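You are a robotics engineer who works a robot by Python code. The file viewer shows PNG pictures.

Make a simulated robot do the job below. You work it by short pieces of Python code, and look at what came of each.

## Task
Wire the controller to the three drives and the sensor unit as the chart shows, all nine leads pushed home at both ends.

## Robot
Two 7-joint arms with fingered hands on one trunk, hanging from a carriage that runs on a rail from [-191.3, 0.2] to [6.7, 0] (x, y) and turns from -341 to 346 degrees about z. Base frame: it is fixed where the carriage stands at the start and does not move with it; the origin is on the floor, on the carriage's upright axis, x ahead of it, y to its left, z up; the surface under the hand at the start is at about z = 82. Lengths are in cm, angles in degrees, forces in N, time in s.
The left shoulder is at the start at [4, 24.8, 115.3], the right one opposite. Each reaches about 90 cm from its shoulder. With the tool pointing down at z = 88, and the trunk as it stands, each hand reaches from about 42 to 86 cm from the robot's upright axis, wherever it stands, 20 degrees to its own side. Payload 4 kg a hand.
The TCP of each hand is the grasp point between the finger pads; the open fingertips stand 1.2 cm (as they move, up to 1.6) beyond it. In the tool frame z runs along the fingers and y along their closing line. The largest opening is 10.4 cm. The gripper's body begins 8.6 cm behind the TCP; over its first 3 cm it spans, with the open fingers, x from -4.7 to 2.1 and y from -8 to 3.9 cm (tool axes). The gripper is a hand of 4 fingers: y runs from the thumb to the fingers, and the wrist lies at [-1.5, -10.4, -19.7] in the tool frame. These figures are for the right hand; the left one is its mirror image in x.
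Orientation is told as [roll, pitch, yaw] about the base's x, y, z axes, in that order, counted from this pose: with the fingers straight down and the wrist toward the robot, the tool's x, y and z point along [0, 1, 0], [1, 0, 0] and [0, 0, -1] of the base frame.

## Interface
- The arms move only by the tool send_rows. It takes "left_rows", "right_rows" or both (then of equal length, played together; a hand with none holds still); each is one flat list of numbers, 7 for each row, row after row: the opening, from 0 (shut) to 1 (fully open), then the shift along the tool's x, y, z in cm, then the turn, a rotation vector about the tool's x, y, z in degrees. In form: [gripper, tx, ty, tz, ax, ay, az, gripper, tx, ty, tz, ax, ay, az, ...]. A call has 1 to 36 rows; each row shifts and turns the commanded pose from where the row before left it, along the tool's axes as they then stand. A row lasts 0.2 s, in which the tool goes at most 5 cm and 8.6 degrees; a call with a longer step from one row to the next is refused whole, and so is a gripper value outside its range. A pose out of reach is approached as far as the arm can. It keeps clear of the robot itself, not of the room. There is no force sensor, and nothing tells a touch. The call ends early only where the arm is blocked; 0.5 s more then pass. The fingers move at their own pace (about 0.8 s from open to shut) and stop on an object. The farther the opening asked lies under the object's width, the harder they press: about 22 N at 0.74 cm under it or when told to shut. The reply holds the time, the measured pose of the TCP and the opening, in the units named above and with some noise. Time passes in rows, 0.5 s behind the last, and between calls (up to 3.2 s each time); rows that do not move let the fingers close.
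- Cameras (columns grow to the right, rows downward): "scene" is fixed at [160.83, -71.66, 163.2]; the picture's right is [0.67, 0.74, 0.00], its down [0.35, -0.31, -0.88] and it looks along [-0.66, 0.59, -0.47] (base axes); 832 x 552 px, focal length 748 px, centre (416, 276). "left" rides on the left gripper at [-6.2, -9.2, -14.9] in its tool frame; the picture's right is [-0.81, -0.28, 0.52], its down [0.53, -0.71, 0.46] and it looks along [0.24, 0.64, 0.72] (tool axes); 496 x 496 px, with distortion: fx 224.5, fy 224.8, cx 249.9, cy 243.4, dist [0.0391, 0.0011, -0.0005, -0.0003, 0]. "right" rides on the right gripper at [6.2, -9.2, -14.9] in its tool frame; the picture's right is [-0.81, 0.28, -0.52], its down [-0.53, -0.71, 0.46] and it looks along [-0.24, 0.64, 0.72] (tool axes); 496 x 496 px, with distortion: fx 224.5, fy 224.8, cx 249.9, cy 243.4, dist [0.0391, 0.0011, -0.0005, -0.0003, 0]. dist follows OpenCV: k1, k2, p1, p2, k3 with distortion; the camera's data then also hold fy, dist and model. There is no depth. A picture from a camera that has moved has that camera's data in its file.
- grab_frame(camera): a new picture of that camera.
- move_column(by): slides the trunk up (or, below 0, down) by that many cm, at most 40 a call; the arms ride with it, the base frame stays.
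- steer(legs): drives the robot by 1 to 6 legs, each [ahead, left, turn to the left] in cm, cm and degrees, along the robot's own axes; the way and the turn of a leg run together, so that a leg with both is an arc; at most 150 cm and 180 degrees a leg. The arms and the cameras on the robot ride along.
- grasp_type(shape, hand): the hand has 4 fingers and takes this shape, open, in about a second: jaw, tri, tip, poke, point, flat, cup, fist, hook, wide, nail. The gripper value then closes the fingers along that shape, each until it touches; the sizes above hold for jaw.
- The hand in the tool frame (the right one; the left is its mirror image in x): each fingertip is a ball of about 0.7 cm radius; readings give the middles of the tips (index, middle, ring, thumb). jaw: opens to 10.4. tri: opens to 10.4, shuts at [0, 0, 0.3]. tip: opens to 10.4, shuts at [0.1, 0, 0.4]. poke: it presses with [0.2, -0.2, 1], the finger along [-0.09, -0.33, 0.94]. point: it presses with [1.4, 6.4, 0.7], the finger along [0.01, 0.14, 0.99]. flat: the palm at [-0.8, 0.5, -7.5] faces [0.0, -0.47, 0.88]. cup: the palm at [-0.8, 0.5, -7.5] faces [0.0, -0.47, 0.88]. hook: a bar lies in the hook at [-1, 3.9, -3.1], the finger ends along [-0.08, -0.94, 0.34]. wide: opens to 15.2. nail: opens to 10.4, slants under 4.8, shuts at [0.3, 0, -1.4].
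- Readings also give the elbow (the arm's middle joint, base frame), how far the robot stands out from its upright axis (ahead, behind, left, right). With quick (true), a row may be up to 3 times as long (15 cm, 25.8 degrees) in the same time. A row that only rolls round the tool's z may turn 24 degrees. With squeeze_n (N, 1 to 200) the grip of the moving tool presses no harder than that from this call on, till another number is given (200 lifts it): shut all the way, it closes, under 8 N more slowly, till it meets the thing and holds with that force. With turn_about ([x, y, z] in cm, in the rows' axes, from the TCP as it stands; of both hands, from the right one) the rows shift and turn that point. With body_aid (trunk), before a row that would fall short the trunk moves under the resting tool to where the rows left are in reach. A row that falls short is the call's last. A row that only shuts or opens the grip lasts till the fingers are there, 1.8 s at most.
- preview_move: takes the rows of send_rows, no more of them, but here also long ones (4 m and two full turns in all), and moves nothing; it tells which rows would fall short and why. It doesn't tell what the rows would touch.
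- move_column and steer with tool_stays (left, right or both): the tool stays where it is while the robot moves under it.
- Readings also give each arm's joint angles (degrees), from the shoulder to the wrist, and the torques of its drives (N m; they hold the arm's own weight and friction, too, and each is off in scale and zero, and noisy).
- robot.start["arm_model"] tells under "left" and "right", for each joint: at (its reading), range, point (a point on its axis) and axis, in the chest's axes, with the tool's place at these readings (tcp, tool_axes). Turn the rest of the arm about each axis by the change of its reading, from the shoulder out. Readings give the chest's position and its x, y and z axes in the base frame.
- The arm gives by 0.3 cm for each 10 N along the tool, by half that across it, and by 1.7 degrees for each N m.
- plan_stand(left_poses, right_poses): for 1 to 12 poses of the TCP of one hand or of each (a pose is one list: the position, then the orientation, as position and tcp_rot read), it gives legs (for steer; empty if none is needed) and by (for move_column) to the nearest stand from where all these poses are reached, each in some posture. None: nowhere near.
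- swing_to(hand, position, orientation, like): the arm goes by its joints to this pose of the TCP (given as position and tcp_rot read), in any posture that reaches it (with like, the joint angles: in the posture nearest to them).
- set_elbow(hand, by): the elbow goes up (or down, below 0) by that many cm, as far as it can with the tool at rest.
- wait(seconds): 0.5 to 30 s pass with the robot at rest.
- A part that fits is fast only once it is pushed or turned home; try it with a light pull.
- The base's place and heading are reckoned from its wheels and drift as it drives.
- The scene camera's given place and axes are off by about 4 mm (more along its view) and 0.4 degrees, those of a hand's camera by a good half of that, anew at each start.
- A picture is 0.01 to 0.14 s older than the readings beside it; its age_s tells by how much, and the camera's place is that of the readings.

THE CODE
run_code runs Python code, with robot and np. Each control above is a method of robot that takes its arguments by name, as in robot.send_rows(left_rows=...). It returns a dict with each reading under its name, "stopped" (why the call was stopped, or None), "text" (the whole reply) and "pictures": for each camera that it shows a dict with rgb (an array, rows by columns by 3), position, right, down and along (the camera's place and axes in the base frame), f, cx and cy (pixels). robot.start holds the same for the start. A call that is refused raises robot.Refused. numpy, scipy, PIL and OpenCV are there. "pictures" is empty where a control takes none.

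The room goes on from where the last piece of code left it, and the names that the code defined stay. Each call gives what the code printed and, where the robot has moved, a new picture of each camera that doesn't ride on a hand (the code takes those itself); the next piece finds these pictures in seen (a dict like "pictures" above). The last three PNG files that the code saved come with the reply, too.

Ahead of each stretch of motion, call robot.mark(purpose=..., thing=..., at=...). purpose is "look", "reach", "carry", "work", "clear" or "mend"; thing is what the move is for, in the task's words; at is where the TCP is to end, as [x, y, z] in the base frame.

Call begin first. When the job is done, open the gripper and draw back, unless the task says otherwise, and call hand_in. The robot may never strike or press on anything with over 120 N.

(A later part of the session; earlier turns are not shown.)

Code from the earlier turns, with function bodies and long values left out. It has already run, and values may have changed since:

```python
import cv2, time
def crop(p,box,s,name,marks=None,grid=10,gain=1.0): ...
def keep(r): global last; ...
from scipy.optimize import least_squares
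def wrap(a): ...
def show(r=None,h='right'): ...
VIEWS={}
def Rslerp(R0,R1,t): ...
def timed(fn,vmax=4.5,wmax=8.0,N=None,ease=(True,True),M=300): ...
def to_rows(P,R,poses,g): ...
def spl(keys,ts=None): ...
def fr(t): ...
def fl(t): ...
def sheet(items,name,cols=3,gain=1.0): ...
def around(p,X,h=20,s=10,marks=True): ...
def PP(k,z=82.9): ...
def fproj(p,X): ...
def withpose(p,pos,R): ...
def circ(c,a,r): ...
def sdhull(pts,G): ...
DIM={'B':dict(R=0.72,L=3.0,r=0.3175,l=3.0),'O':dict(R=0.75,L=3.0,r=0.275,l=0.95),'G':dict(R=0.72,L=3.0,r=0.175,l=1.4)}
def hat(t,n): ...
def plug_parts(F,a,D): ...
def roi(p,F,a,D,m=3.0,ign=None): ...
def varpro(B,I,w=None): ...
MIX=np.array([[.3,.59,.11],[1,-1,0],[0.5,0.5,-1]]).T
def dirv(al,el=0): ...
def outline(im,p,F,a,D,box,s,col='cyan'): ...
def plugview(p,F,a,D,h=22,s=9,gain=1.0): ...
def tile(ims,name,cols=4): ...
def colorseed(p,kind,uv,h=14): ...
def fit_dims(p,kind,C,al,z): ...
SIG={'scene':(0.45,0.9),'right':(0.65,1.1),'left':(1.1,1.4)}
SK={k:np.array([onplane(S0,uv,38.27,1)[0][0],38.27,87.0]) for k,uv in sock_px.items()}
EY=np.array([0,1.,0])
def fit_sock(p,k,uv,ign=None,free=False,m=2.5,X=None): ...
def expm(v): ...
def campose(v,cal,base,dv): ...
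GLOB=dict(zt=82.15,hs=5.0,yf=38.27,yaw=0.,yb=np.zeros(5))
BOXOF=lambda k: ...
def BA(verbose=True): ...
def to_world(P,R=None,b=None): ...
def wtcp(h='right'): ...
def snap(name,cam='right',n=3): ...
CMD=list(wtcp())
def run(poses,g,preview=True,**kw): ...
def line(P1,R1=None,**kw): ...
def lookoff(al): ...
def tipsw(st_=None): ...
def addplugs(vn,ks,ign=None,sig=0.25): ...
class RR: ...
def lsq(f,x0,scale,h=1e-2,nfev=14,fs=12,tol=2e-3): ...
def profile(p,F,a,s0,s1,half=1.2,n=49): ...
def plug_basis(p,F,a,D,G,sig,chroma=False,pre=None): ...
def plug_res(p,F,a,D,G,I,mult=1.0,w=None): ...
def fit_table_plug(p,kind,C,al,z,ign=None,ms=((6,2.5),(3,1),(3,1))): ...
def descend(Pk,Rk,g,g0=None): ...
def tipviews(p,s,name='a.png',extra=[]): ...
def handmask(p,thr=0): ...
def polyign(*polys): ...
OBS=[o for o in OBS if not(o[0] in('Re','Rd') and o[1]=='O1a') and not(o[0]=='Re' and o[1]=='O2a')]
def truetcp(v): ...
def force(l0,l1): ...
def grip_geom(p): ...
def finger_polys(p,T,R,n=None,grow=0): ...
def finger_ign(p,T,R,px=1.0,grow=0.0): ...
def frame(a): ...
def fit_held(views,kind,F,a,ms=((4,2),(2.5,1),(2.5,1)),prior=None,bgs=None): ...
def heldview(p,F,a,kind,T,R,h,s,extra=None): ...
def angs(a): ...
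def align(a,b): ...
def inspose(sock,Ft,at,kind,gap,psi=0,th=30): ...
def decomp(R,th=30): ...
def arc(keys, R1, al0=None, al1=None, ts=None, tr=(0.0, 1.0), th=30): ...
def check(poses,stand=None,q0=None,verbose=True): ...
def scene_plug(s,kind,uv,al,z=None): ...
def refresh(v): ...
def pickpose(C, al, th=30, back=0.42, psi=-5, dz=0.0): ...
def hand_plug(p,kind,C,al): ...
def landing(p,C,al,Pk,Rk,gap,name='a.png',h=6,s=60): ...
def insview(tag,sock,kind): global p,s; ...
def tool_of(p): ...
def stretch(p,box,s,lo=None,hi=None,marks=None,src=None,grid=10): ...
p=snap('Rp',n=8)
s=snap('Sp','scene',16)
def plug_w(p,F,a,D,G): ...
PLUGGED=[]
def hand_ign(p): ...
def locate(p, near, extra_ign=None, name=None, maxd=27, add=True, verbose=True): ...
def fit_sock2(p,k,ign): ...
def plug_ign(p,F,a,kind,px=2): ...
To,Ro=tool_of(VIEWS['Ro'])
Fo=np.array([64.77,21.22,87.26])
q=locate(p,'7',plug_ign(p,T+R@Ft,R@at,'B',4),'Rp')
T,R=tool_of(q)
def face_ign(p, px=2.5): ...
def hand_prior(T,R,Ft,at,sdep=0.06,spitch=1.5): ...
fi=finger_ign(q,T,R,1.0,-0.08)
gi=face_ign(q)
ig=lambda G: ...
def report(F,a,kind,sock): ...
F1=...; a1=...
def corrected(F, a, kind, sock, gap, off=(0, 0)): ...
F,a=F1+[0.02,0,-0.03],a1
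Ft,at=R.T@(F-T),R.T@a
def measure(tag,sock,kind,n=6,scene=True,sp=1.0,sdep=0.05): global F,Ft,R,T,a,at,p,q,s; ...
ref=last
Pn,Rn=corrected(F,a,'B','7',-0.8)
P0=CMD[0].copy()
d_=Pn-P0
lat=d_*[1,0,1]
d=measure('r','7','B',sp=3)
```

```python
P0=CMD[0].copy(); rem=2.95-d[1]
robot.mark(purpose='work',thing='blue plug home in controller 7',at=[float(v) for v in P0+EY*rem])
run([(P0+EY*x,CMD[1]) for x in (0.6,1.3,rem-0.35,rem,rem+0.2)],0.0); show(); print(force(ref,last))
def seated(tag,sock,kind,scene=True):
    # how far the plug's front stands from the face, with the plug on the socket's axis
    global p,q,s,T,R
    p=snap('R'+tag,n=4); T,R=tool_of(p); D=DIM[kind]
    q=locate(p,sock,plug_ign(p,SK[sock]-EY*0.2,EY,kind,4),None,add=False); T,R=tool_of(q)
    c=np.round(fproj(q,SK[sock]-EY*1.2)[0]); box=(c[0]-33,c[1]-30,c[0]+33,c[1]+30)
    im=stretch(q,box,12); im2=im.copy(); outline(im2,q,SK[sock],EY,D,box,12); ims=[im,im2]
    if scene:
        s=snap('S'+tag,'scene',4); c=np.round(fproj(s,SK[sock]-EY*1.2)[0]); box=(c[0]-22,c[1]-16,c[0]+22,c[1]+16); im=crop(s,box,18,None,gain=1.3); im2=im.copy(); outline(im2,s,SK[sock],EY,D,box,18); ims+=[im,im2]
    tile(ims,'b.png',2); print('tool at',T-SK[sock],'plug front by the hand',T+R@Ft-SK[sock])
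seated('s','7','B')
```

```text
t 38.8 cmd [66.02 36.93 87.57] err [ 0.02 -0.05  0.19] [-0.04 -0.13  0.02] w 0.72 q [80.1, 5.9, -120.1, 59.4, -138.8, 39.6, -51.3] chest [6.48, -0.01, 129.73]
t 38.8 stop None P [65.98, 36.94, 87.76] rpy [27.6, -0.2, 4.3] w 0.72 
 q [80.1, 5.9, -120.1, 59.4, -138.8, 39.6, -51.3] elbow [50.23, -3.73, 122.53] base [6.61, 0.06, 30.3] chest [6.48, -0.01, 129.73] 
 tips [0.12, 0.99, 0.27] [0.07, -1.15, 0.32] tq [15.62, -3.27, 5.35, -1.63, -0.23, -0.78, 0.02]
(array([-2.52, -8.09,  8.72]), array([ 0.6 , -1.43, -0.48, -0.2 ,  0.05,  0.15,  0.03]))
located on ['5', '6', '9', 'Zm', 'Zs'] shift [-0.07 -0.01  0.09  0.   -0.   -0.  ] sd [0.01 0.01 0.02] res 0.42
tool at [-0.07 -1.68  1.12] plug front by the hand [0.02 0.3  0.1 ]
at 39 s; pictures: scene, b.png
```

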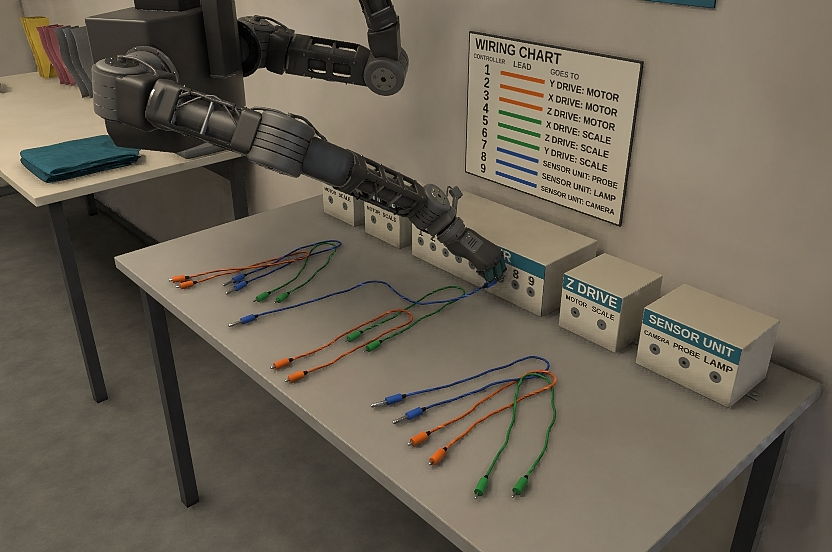

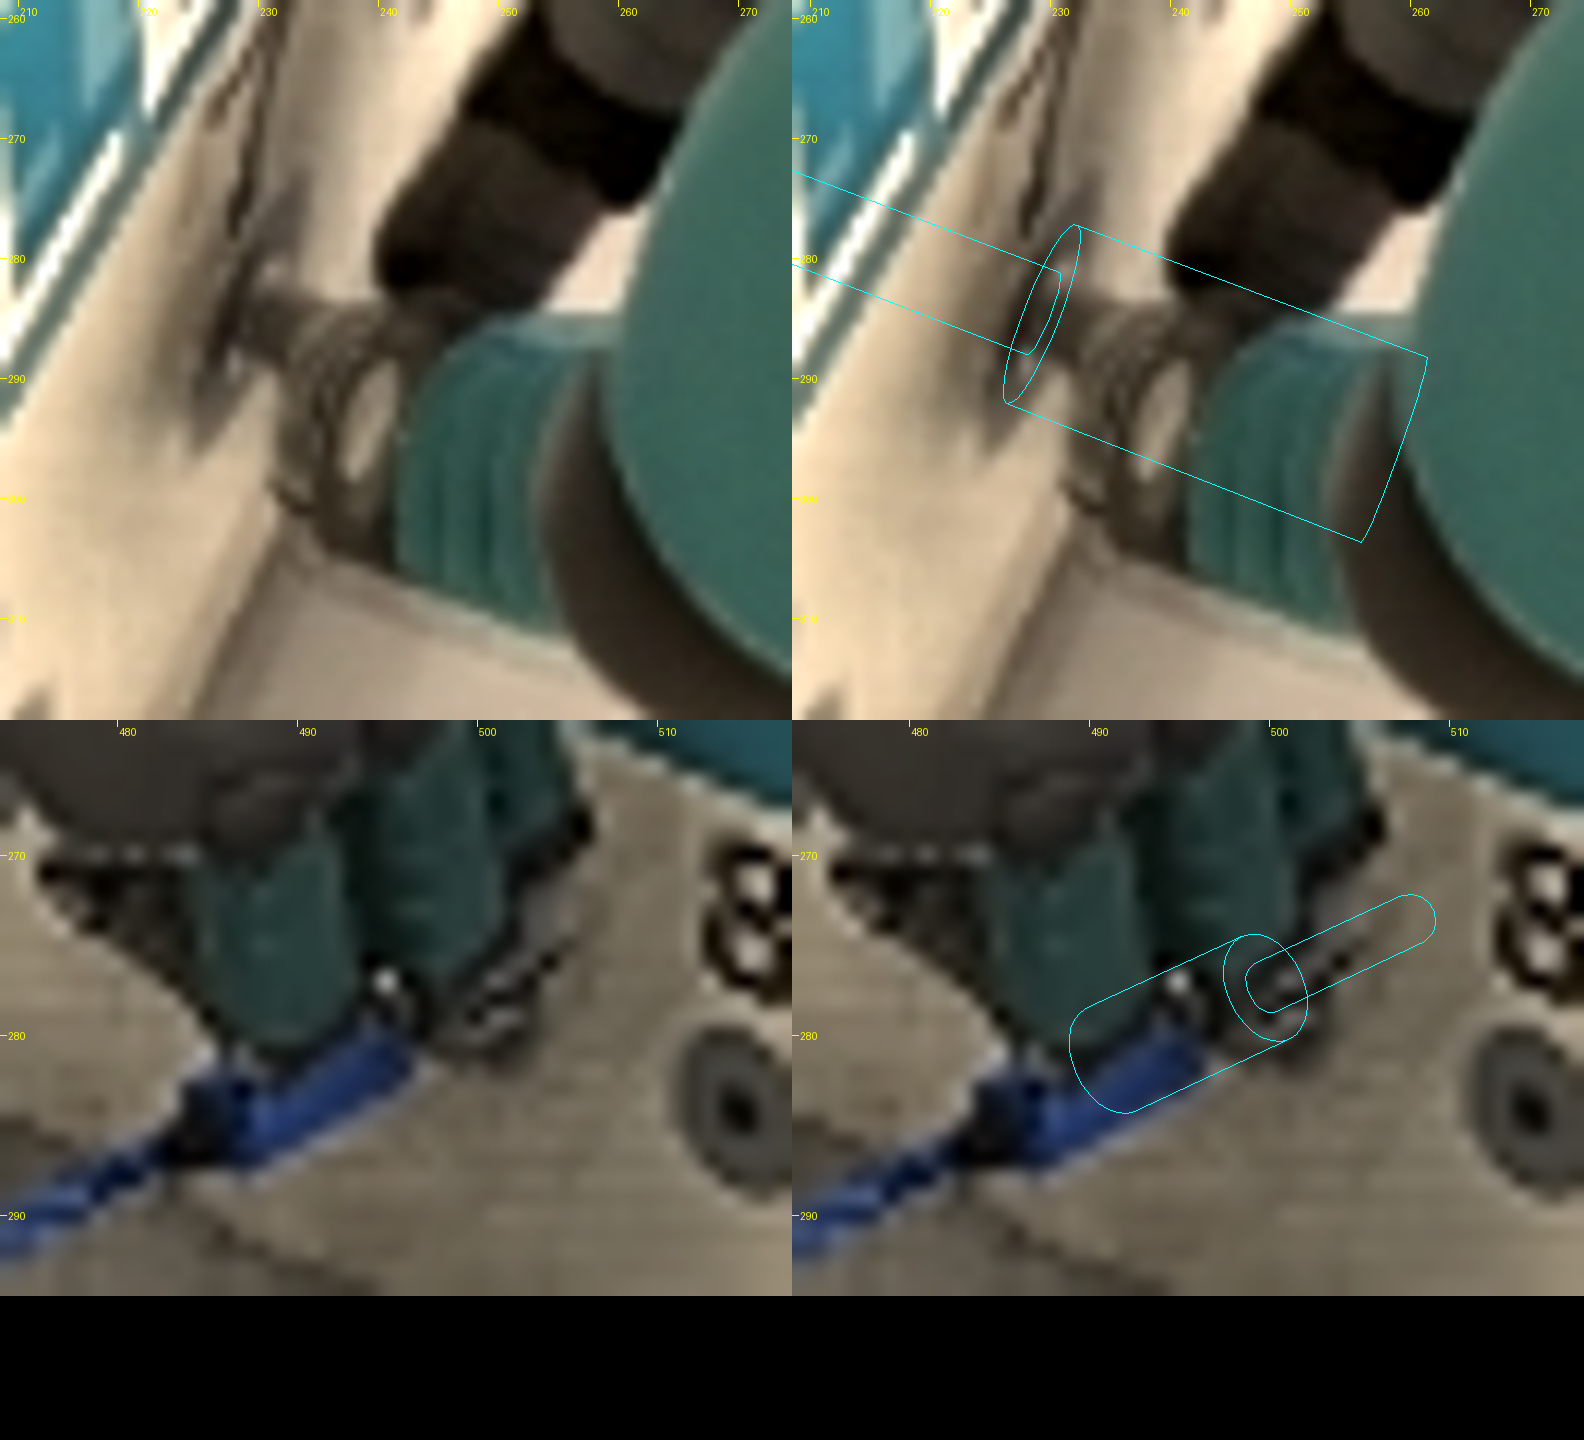

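```python
P0=CMD[0].copy()
robot.mark(purpose='mend',thing='blue plug, deeper grip',at=[float(v) for v in P0-EY*1.4])
run([(P0-EY*0.1,CMD[1]),(P0-EY*0.2,CMD[1]),(P0-EY*0.8,CMD[1]),(P0-EY*1.5,CMD[1])],0.26); show(); print(force(ref,last))
seated('t','7','B')
```

```text
t 40.1 cmd [66.02 35.43 87.57] err [-0.16  0.19  0.03] [ 0.26 -0.11 -0.08] w 2.89 q [80.5, 8.2, -120.4, 63.0, -141.1, 40.2, -49.1] chest [6.45, 0.04, 129.73]
t 40.1 stop None P [65.8, 35.68, 87.6] rpy [27.9, -0.2, 4.2] w 2.89 
 q [80.5, 8.2, -120.4, 63.0, -141.1, 40.2, -49.1] elbow [50.81, -5.25, 122.77] base [6.61, 0.06, 30.3] chest [6.45, 0.04, 129.73] 
 tips [-0.04, 2.16, 0.34] [0.0, -2.03, 0.27] tq [18.89, -0.73, 5.87, -2.64, -0.46, -0.23, 0.02]
(array([-2.01, -2.63,  2.05]), array([ 0.79, -0.94, -0.56, -0.11,  0.07,  0.04,  0.03]))
located on ['5', '6', '8', '9', 'Zm', 'Zs'] shift [-0.09  0.03 -0.01 -0.   -0.07  0.05] sd [0.01 0.01 0.02] res 0.06
tool at [-0.14 -3.25  0.89] plug front by the hand [-0.05 -1.27 -0.13]
at 40 s; pictures: scene, b.png
```

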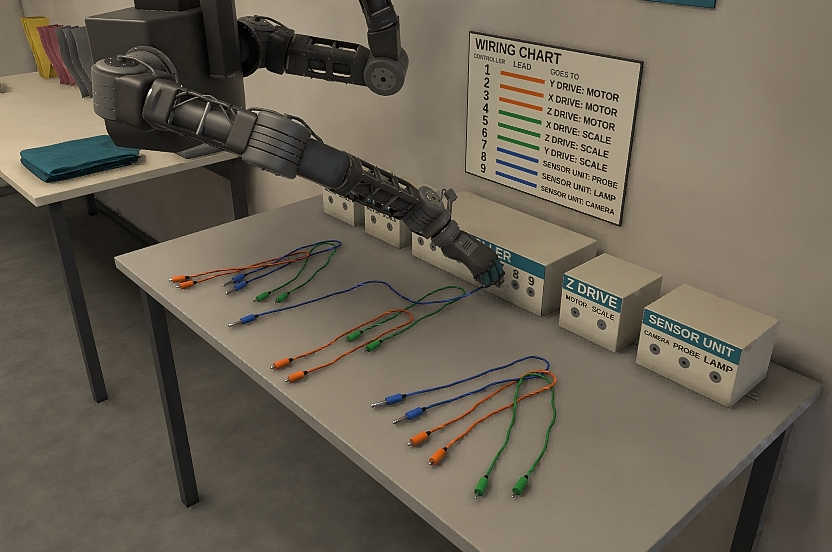

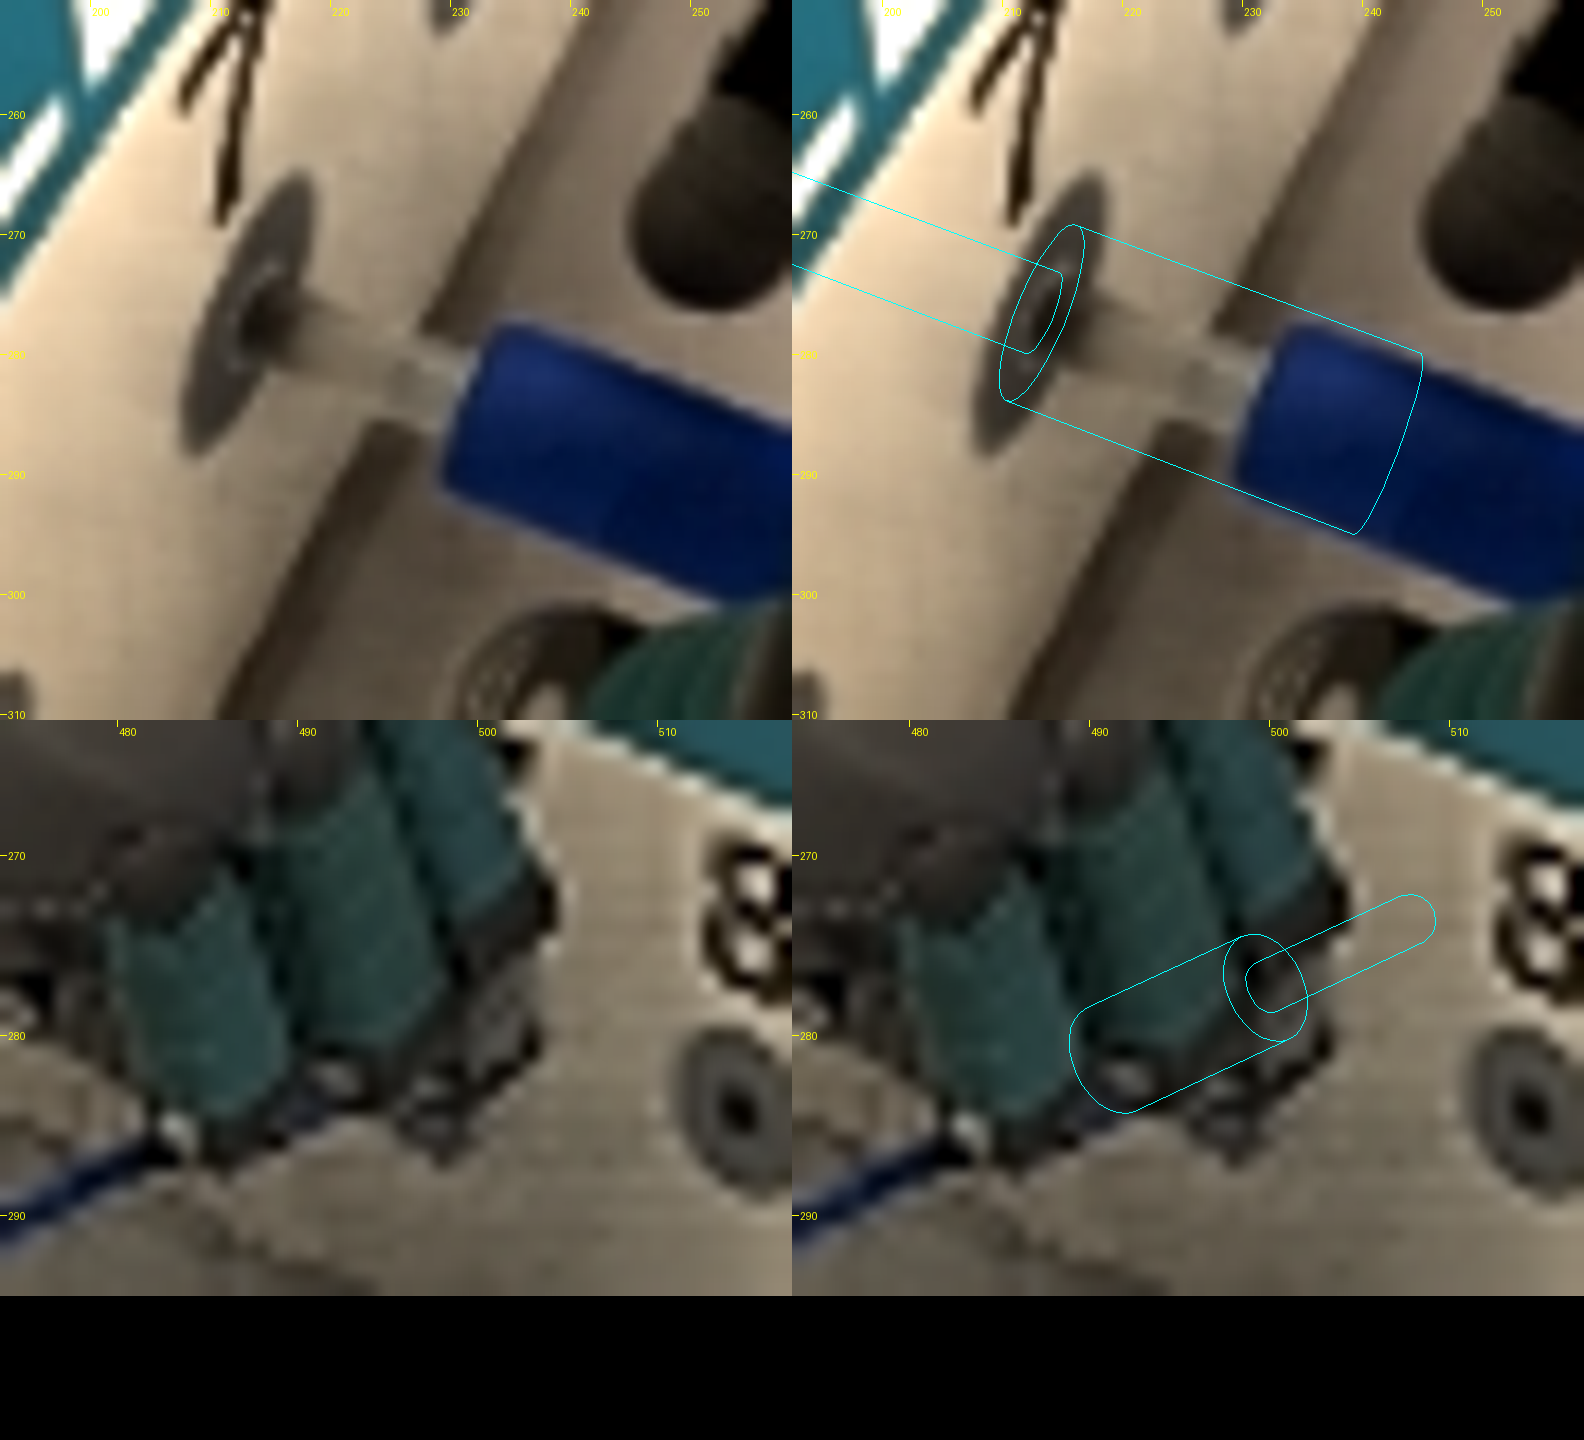

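```python
def fit_in_socket(q,sock,kind,out0,ign=None,extra=[]):
    D=DIM[kind]; x=np.array([out0,0,0.])
    def fa(x): a=dirv(90+x[1],x[2]); return SK[sock]-a*x[0],a
    for m,sm in((4,2),(2.5,1)):
        dat=[]
        for v,ig in [(q,ign)]+extra:
            G,I=roi(v,*fa(x),D,m,ig); k=sdhull(fproj(v,plug_parts(*fa(x),D)['body']),G)<m; G,I=G[k],I[k]@MIX; dat.append((v,G,I,plug_w(v,*fa(x),D,G)*0.5))
        x,r=lsq(lambda x:np.concatenate([plug_res(v,*fa(x),D,G,I,sm,w) for v,G,I,w in dat]+[12*x[1:]/1.5]),x,[1,20,20])
    return x,fa(x)
x,(F,a)=fit_in_socket(q,'7','B',1.8,polyign([(228,299),(270,296),(270,330),(228,330)],[(258,240),(300,240),(300,330),(258,330)])); print(x)
ref=last
BALL=np.array([0.0,0.05,0.45])
goal=F-a*1.75+[0,0,0.0]; dP=goal-(T+R@BALL); print(dP)
robot.mark(purpose='mend',thing='blue plug, deeper grip',at=[float(v) for v in CMD[0]+dP])
Pn=CMD[0]+dP
run([(Pn,CMD[1]),(Pn,CMD[1]),(Pn,CMD[1])],[0.2,0.2,0.0],squeeze_n=200); show(); print(force(ref,last))
seated('u','7','B')
```

```text
[ 1.86 -1.24  0.63]
[ 0.03 -0.56 -0.53]
t 41.4 cmd [66.05 34.87 87.04] err [-0.14  0.12 -0.04] [ 0.05 -0.02  0.02] w 1.9 q [80.0, 8.9, -120.6, 63.4, -142.2, 40.0, -48.3] chest [6.45, 0.02, 129.73]
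t 41.4 stop None P [65.84, 35.05, 87.0] rpy [27.7, -0.1, 4.3] w 1.9 
 q [80.0, 8.9, -120.6, 63.4, -142.2, 40.0, -48.3] elbow [50.84, -5.25, 122.49] base [6.61, 0.06, 30.3] chest [6.45, 0.02, 129.73] 
 tips [0.3, 1.21, 0.24] [0.09, -1.14, 0.07] tq [18.75, -1.78, 5.84, -1.07, -0.5, -0.52, 0.13]
(array([ 2.88,  1.16, -1.54]), array([ 0.18,  0.1 , -0.36,  0.31, -0.2 , -0.01,  0.13]))
located on ['5', '6', '8', '9', 'Zm', 'Zs'] shift [-0.01 -0.1   0.07  0.   -0.05 -0.08] sd [0.01 0.01 0.02] res 0.2
tool at [-0.01 -3.9   0.35] plug front by the hand [ 0.09 -1.93 -0.67]
at 41 s; pictures: scene, b.png
```

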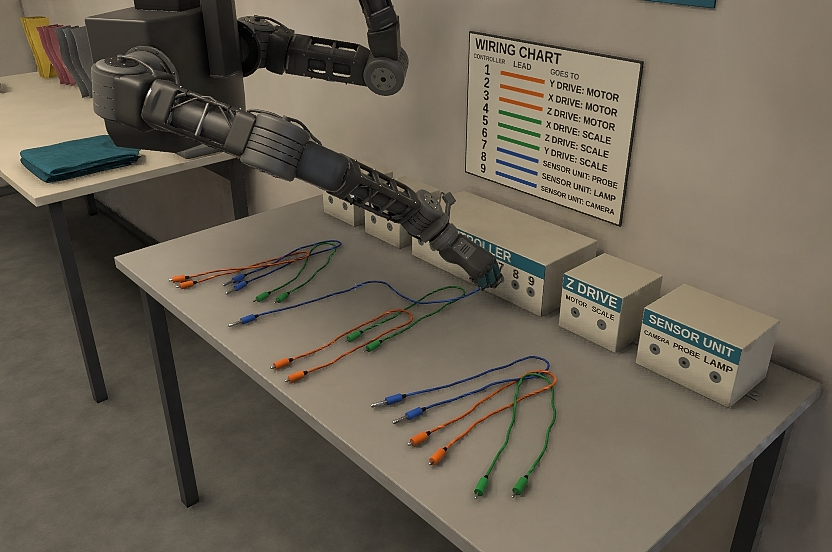

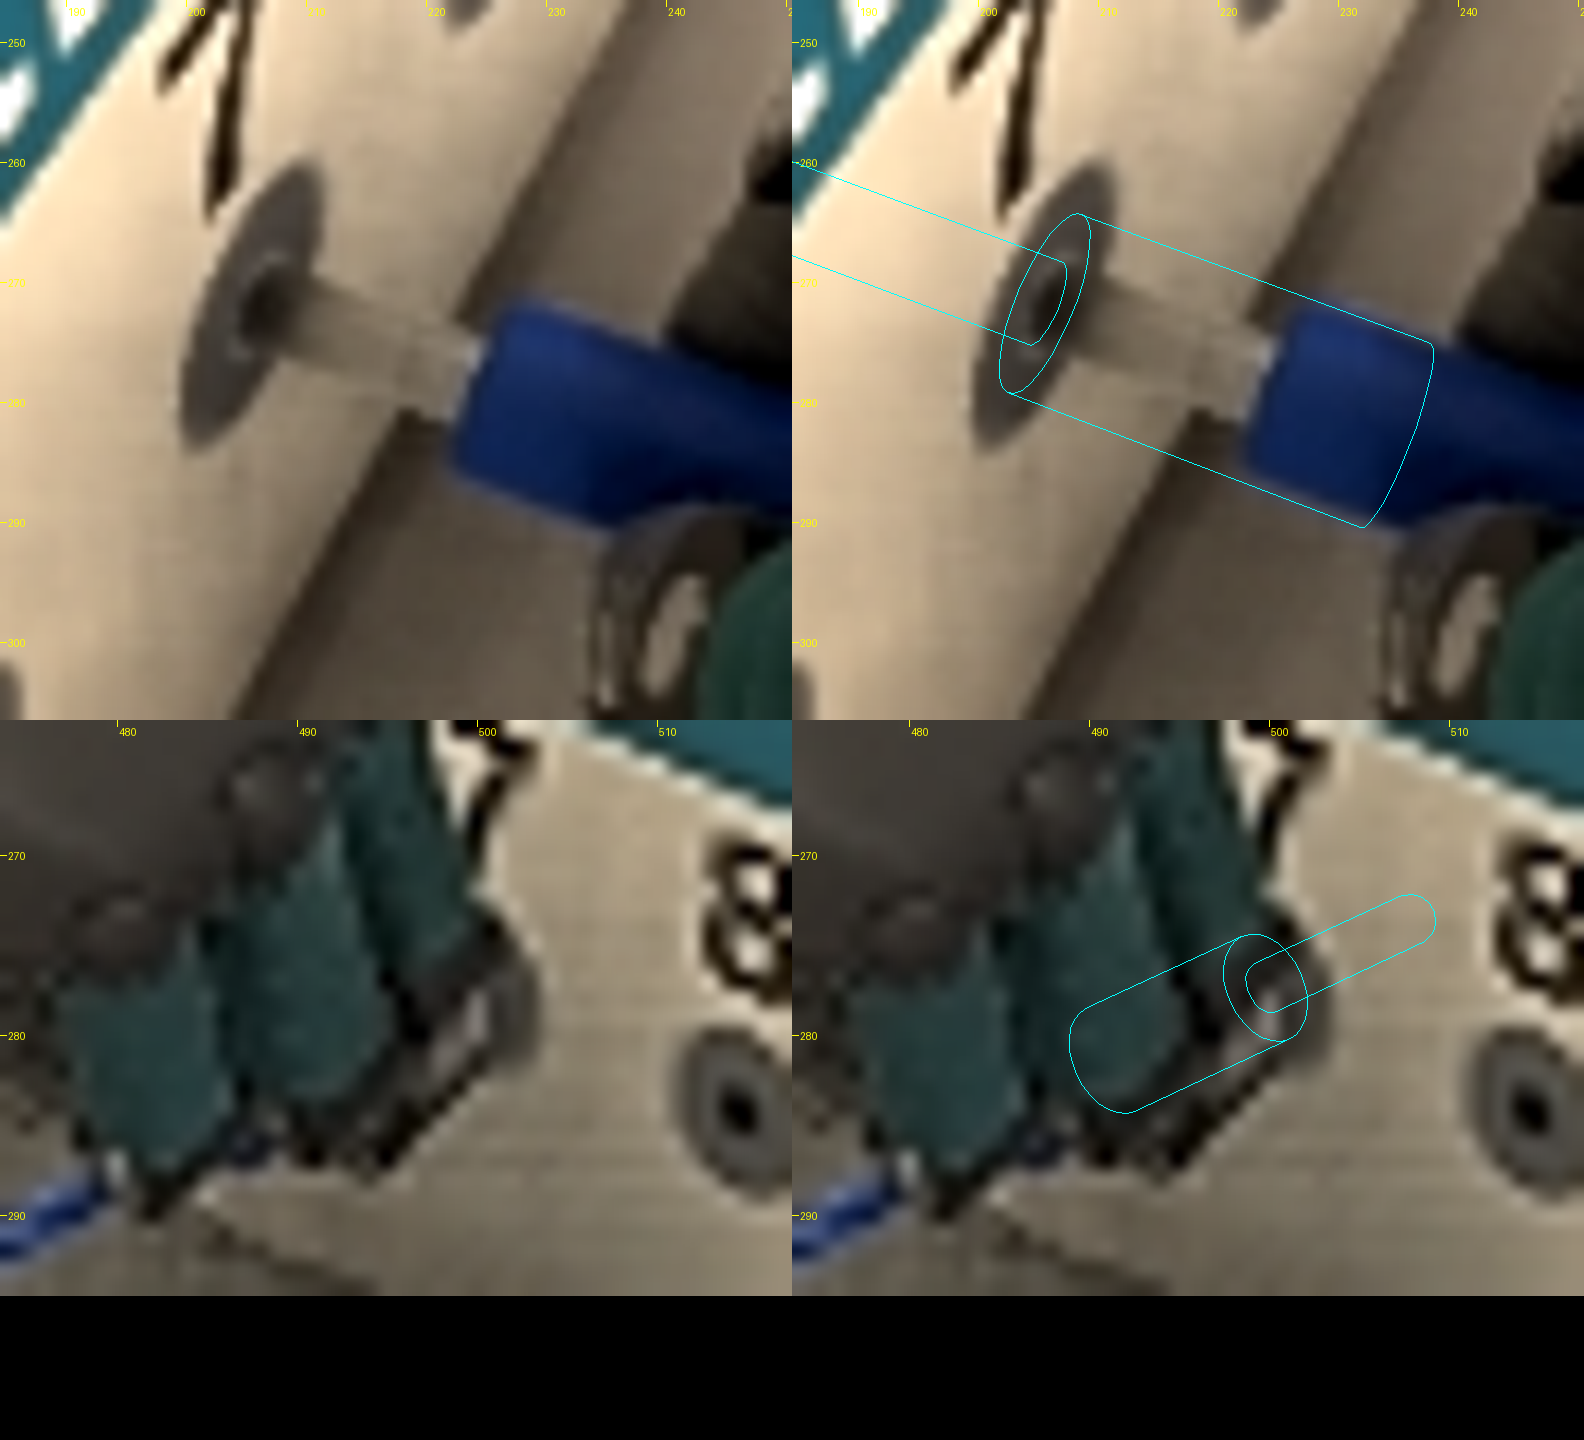

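```python
ref=last; P0=CMD[0].copy()
robot.mark(purpose='work',thing='blue plug home in controller 7',at=[float(v) for v in P0+EY*1.9])
run([(P0+EY*x,CMD[1]) for x in (0.3,0.65,1.0)],0.0); show(); print(force(ref,last))
seated('v','7','B')
x,(F,a)=fit_in_socket(q,'7','B',1.0,finger_ign(q,T,R,1,-0.08)); print(x)
```

```text
t 42.5 cmd [66.05 35.87 87.04] err [-0.03 -0.59 -0.01] [-0.23 -0.24 -0.18] w 1.61 q [79.9, 7.8, -120.4, 61.8, -140.9, 40.0, -49.4] chest [6.39, -0.14, 129.77]
t 42.5 stop None P [65.95, 35.34, 87.03] rpy [27.4, -0.3, 4.1] w 1.61 
 q [79.9, 7.8, -120.4, 61.8, -140.9, 40.0, -49.4] elbow [50.85, -5.01, 122.39] base [6.6, 0.06, 30.3] chest [6.39, -0.14, 129.77] 
 tips [0.17, 1.08, 0.15] [-0.09, -1.08, 0.16] tq [19.99, -6.19, 9.31, -0.86, -0.99, -1.97, 0.29]
(array([ -1.94, -11.33,   1.75]), array([-0.77, -0.02,  0.64, -0.14, -0.  ,  0.1 , -0.13]))
located on ['5', '6', '8', '9', 'Zm'] shift [-0.02 -0.13  0.1   0.   -0.01 -0.1 ] sd [0.01 0.01 0.02] res 0.06
tool at [ 0.07 -3.59  0.37] plug front by the hand [ 0.17 -1.62 -0.67]
[ 1.88  0.94 -0.3 ]
at 43 s; pictures: scene, b.png
```

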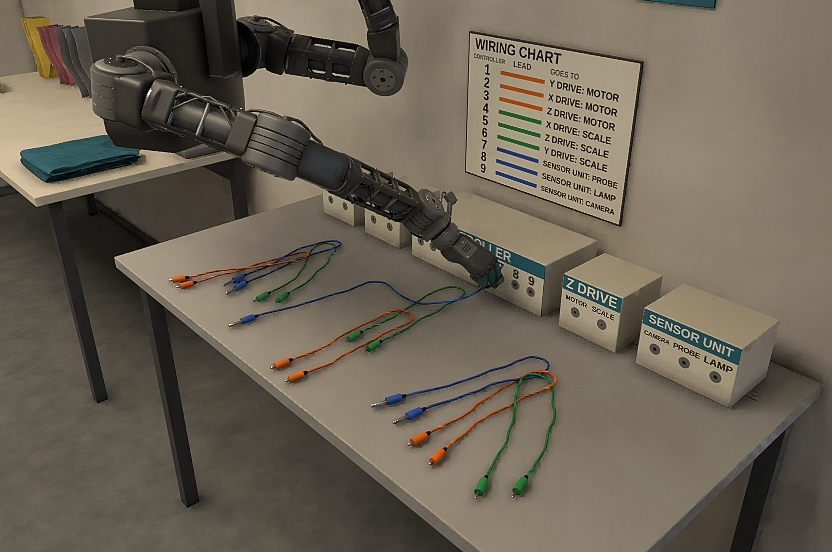

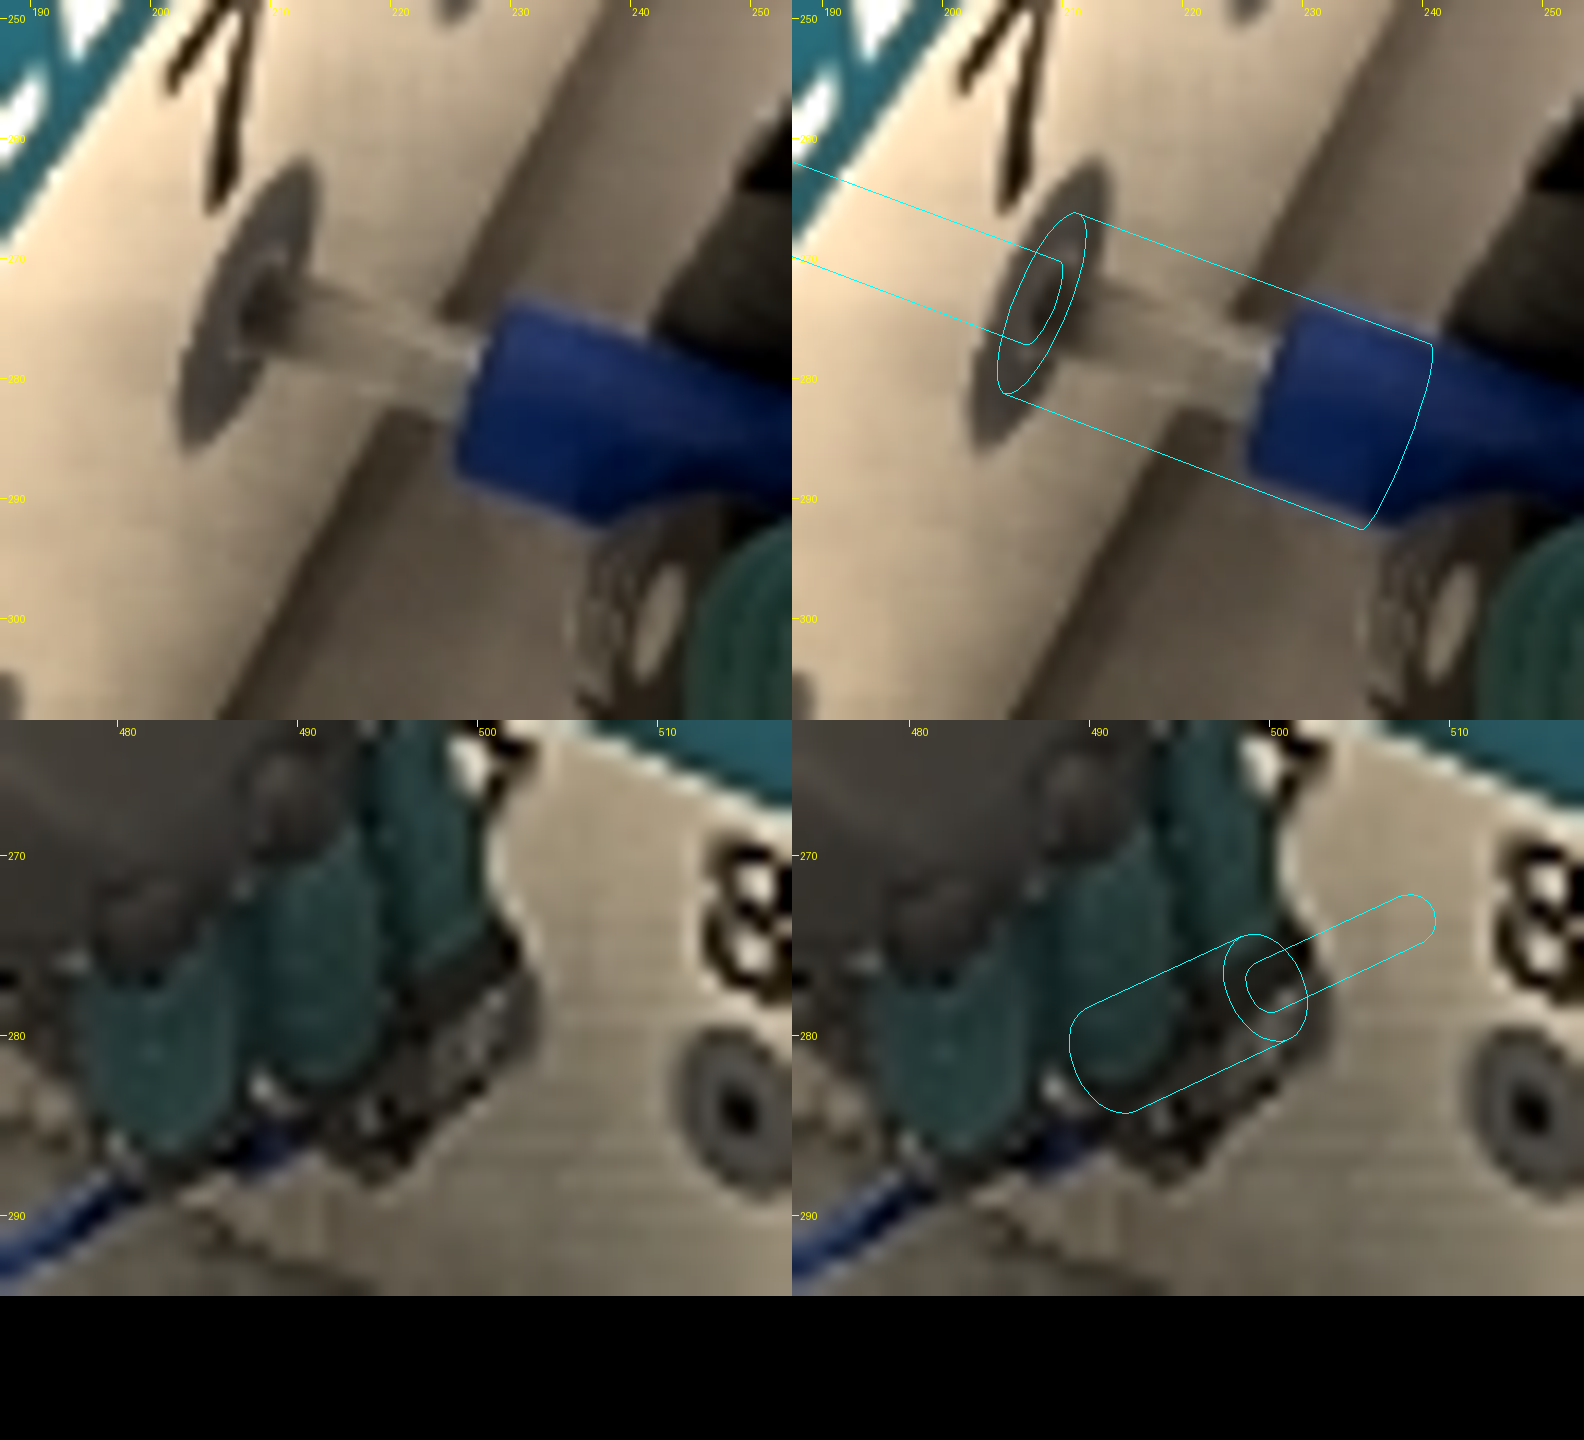

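```python
P0=CMD[0].copy()
run([(P0+EY*x,CMD[1]) for x in (0.3,0.6)],0.0); show(); print(force(ref,last))
seated('w','7','B')
x,(F,a)=fit_in_socket(q,'7','B',1.2,finger_ign(q,T,R,1,-0.08)); print(x)
```

```text
t 43.2 cmd [66.05 36.47 87.04] err [ 0.02 -0.97  0.  ] [-0.44 -0.16 -0.38] w 1.63 q [79.7, 6.9, -120.3, 60.4, -140.2, 39.9, -50.2] chest [6.32, -0.36, 129.81]
t 43.2 stop None P [66.0, 35.56, 87.04] rpy [27.2, -0.2, 3.9] w 1.63 
 q [79.7, 6.9, -120.3, 60.4, -140.2, 39.9, -50.2] elbow [50.17, -4.38, 122.53] base [6.6, 0.06, 30.3] chest [6.32, -0.36, 129.81] 
 tips [0.17, 1.08, 0.15] [-0.3, -1.21, 0.12] tq [19.81, -7.58, 9.33, -0.63, -0.93, -2.74, 0.44]
(array([ -3.48, -16.95,   5.5 ]), array([-0.25,  0.31,  0.33, -0.15,  0.11, -0.03, -0.07]))
located on ['5', '6', '8', '9', 'Zm'] shift [-0.03 -0.1   0.06  0.    0.03 -0.05] sd [0.01 0.01 0.02] res 0.17
tool at [ 0.12 -3.31  0.33] plug front by the hand [ 0.23 -1.34 -0.71]
[ 1.85  0.72 -0.58]
at 43 s; pictures: scene, b.png
```

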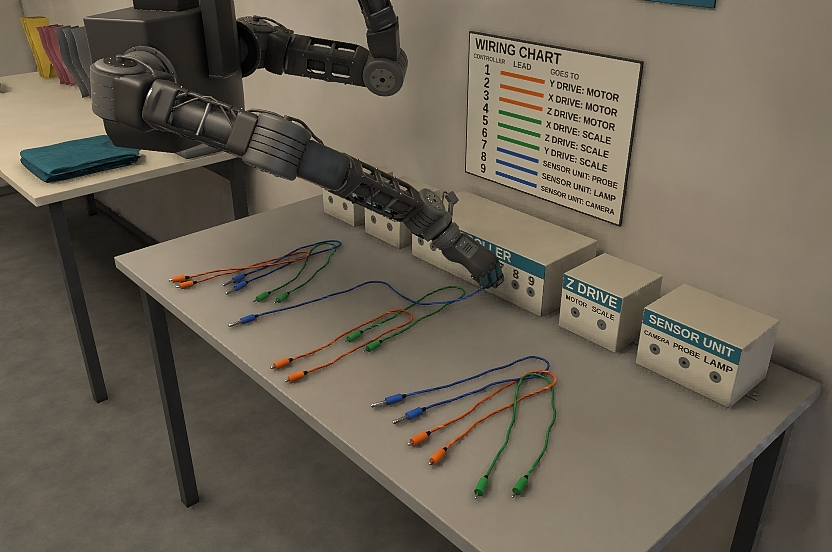

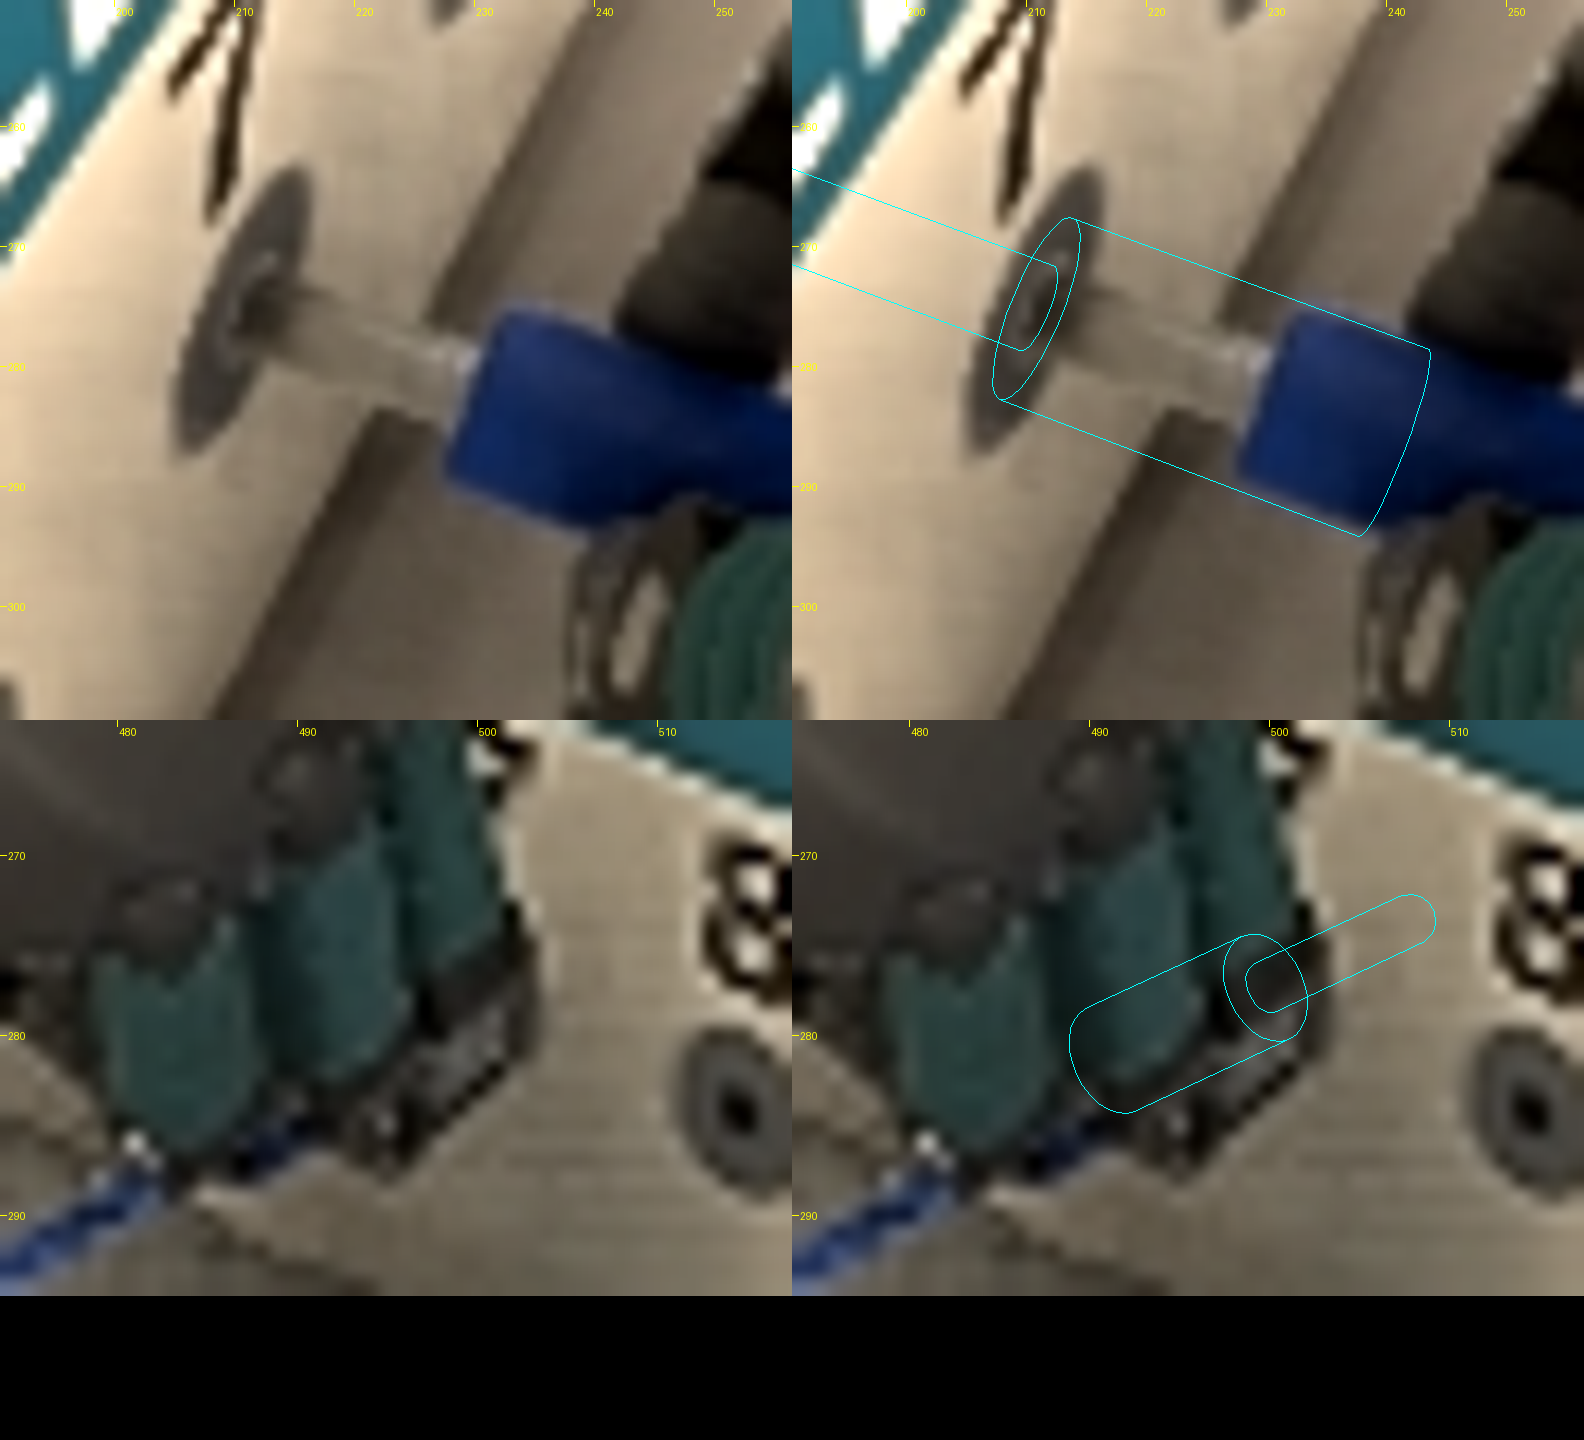

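```python
P0=CMD[0].copy()
run([(P0+np.array(v),CMD[1]) for v in ([-0.05,0,0.08],[-0.1,0,0.16],[-0.16,0,0.2])],0.0); show(); print(force(ref,last))
seated('x','7','B')
x,(F,a)=fit_in_socket(q,'7','B',1.2,finger_ign(q,T,R,1,-0.08)); print(x)
```

```text
t 44.1 cmd [65.89 36.47 87.24] err [ 0.06 -0.33  0.07] [-0.14 -0.14 -0.28] w 1.64 q [79.7, 6.5, -120.2, 60.1, -140.0, 40.0, -50.3] chest [6.5, -0.1, 129.75]
t 44.1 stop None P [65.88, 36.2, 87.31] rpy [27.5, -0.2, 4.0] w 1.64 
 q [79.7, 6.5, -120.2, 60.1, -140.0, 40.0, -50.3] elbow [50.11, -4.46, 122.72] base [6.61, 0.06, 30.3] chest [6.5, -0.1, 129.75] 
 tips [0.17, 1.08, 0.15] [-0.3, -1.21, 0.12] tq [18.57, -6.04, 7.99, -0.89, -0.7, -1.71, 0.21]
(array([ -2.05, -10.33,   4.06]), array([-0.48, -0.55,  0.47, -0.29,  0.07,  0.13, -0.13]))
located on ['5', '6', '8', '9', 'Zm', 'Zs'] shift [-0.01 -0.12  0.03  0.   -0.05 -0.02] sd [0.01 0.01 0.02] res 4.64
tool at [-0.   -2.71  0.58] plug front by the hand [ 0.1  -0.73 -0.46]
[ 1.19  0.6  -0.68]
at 44 s; pictures: scene, b.png
```

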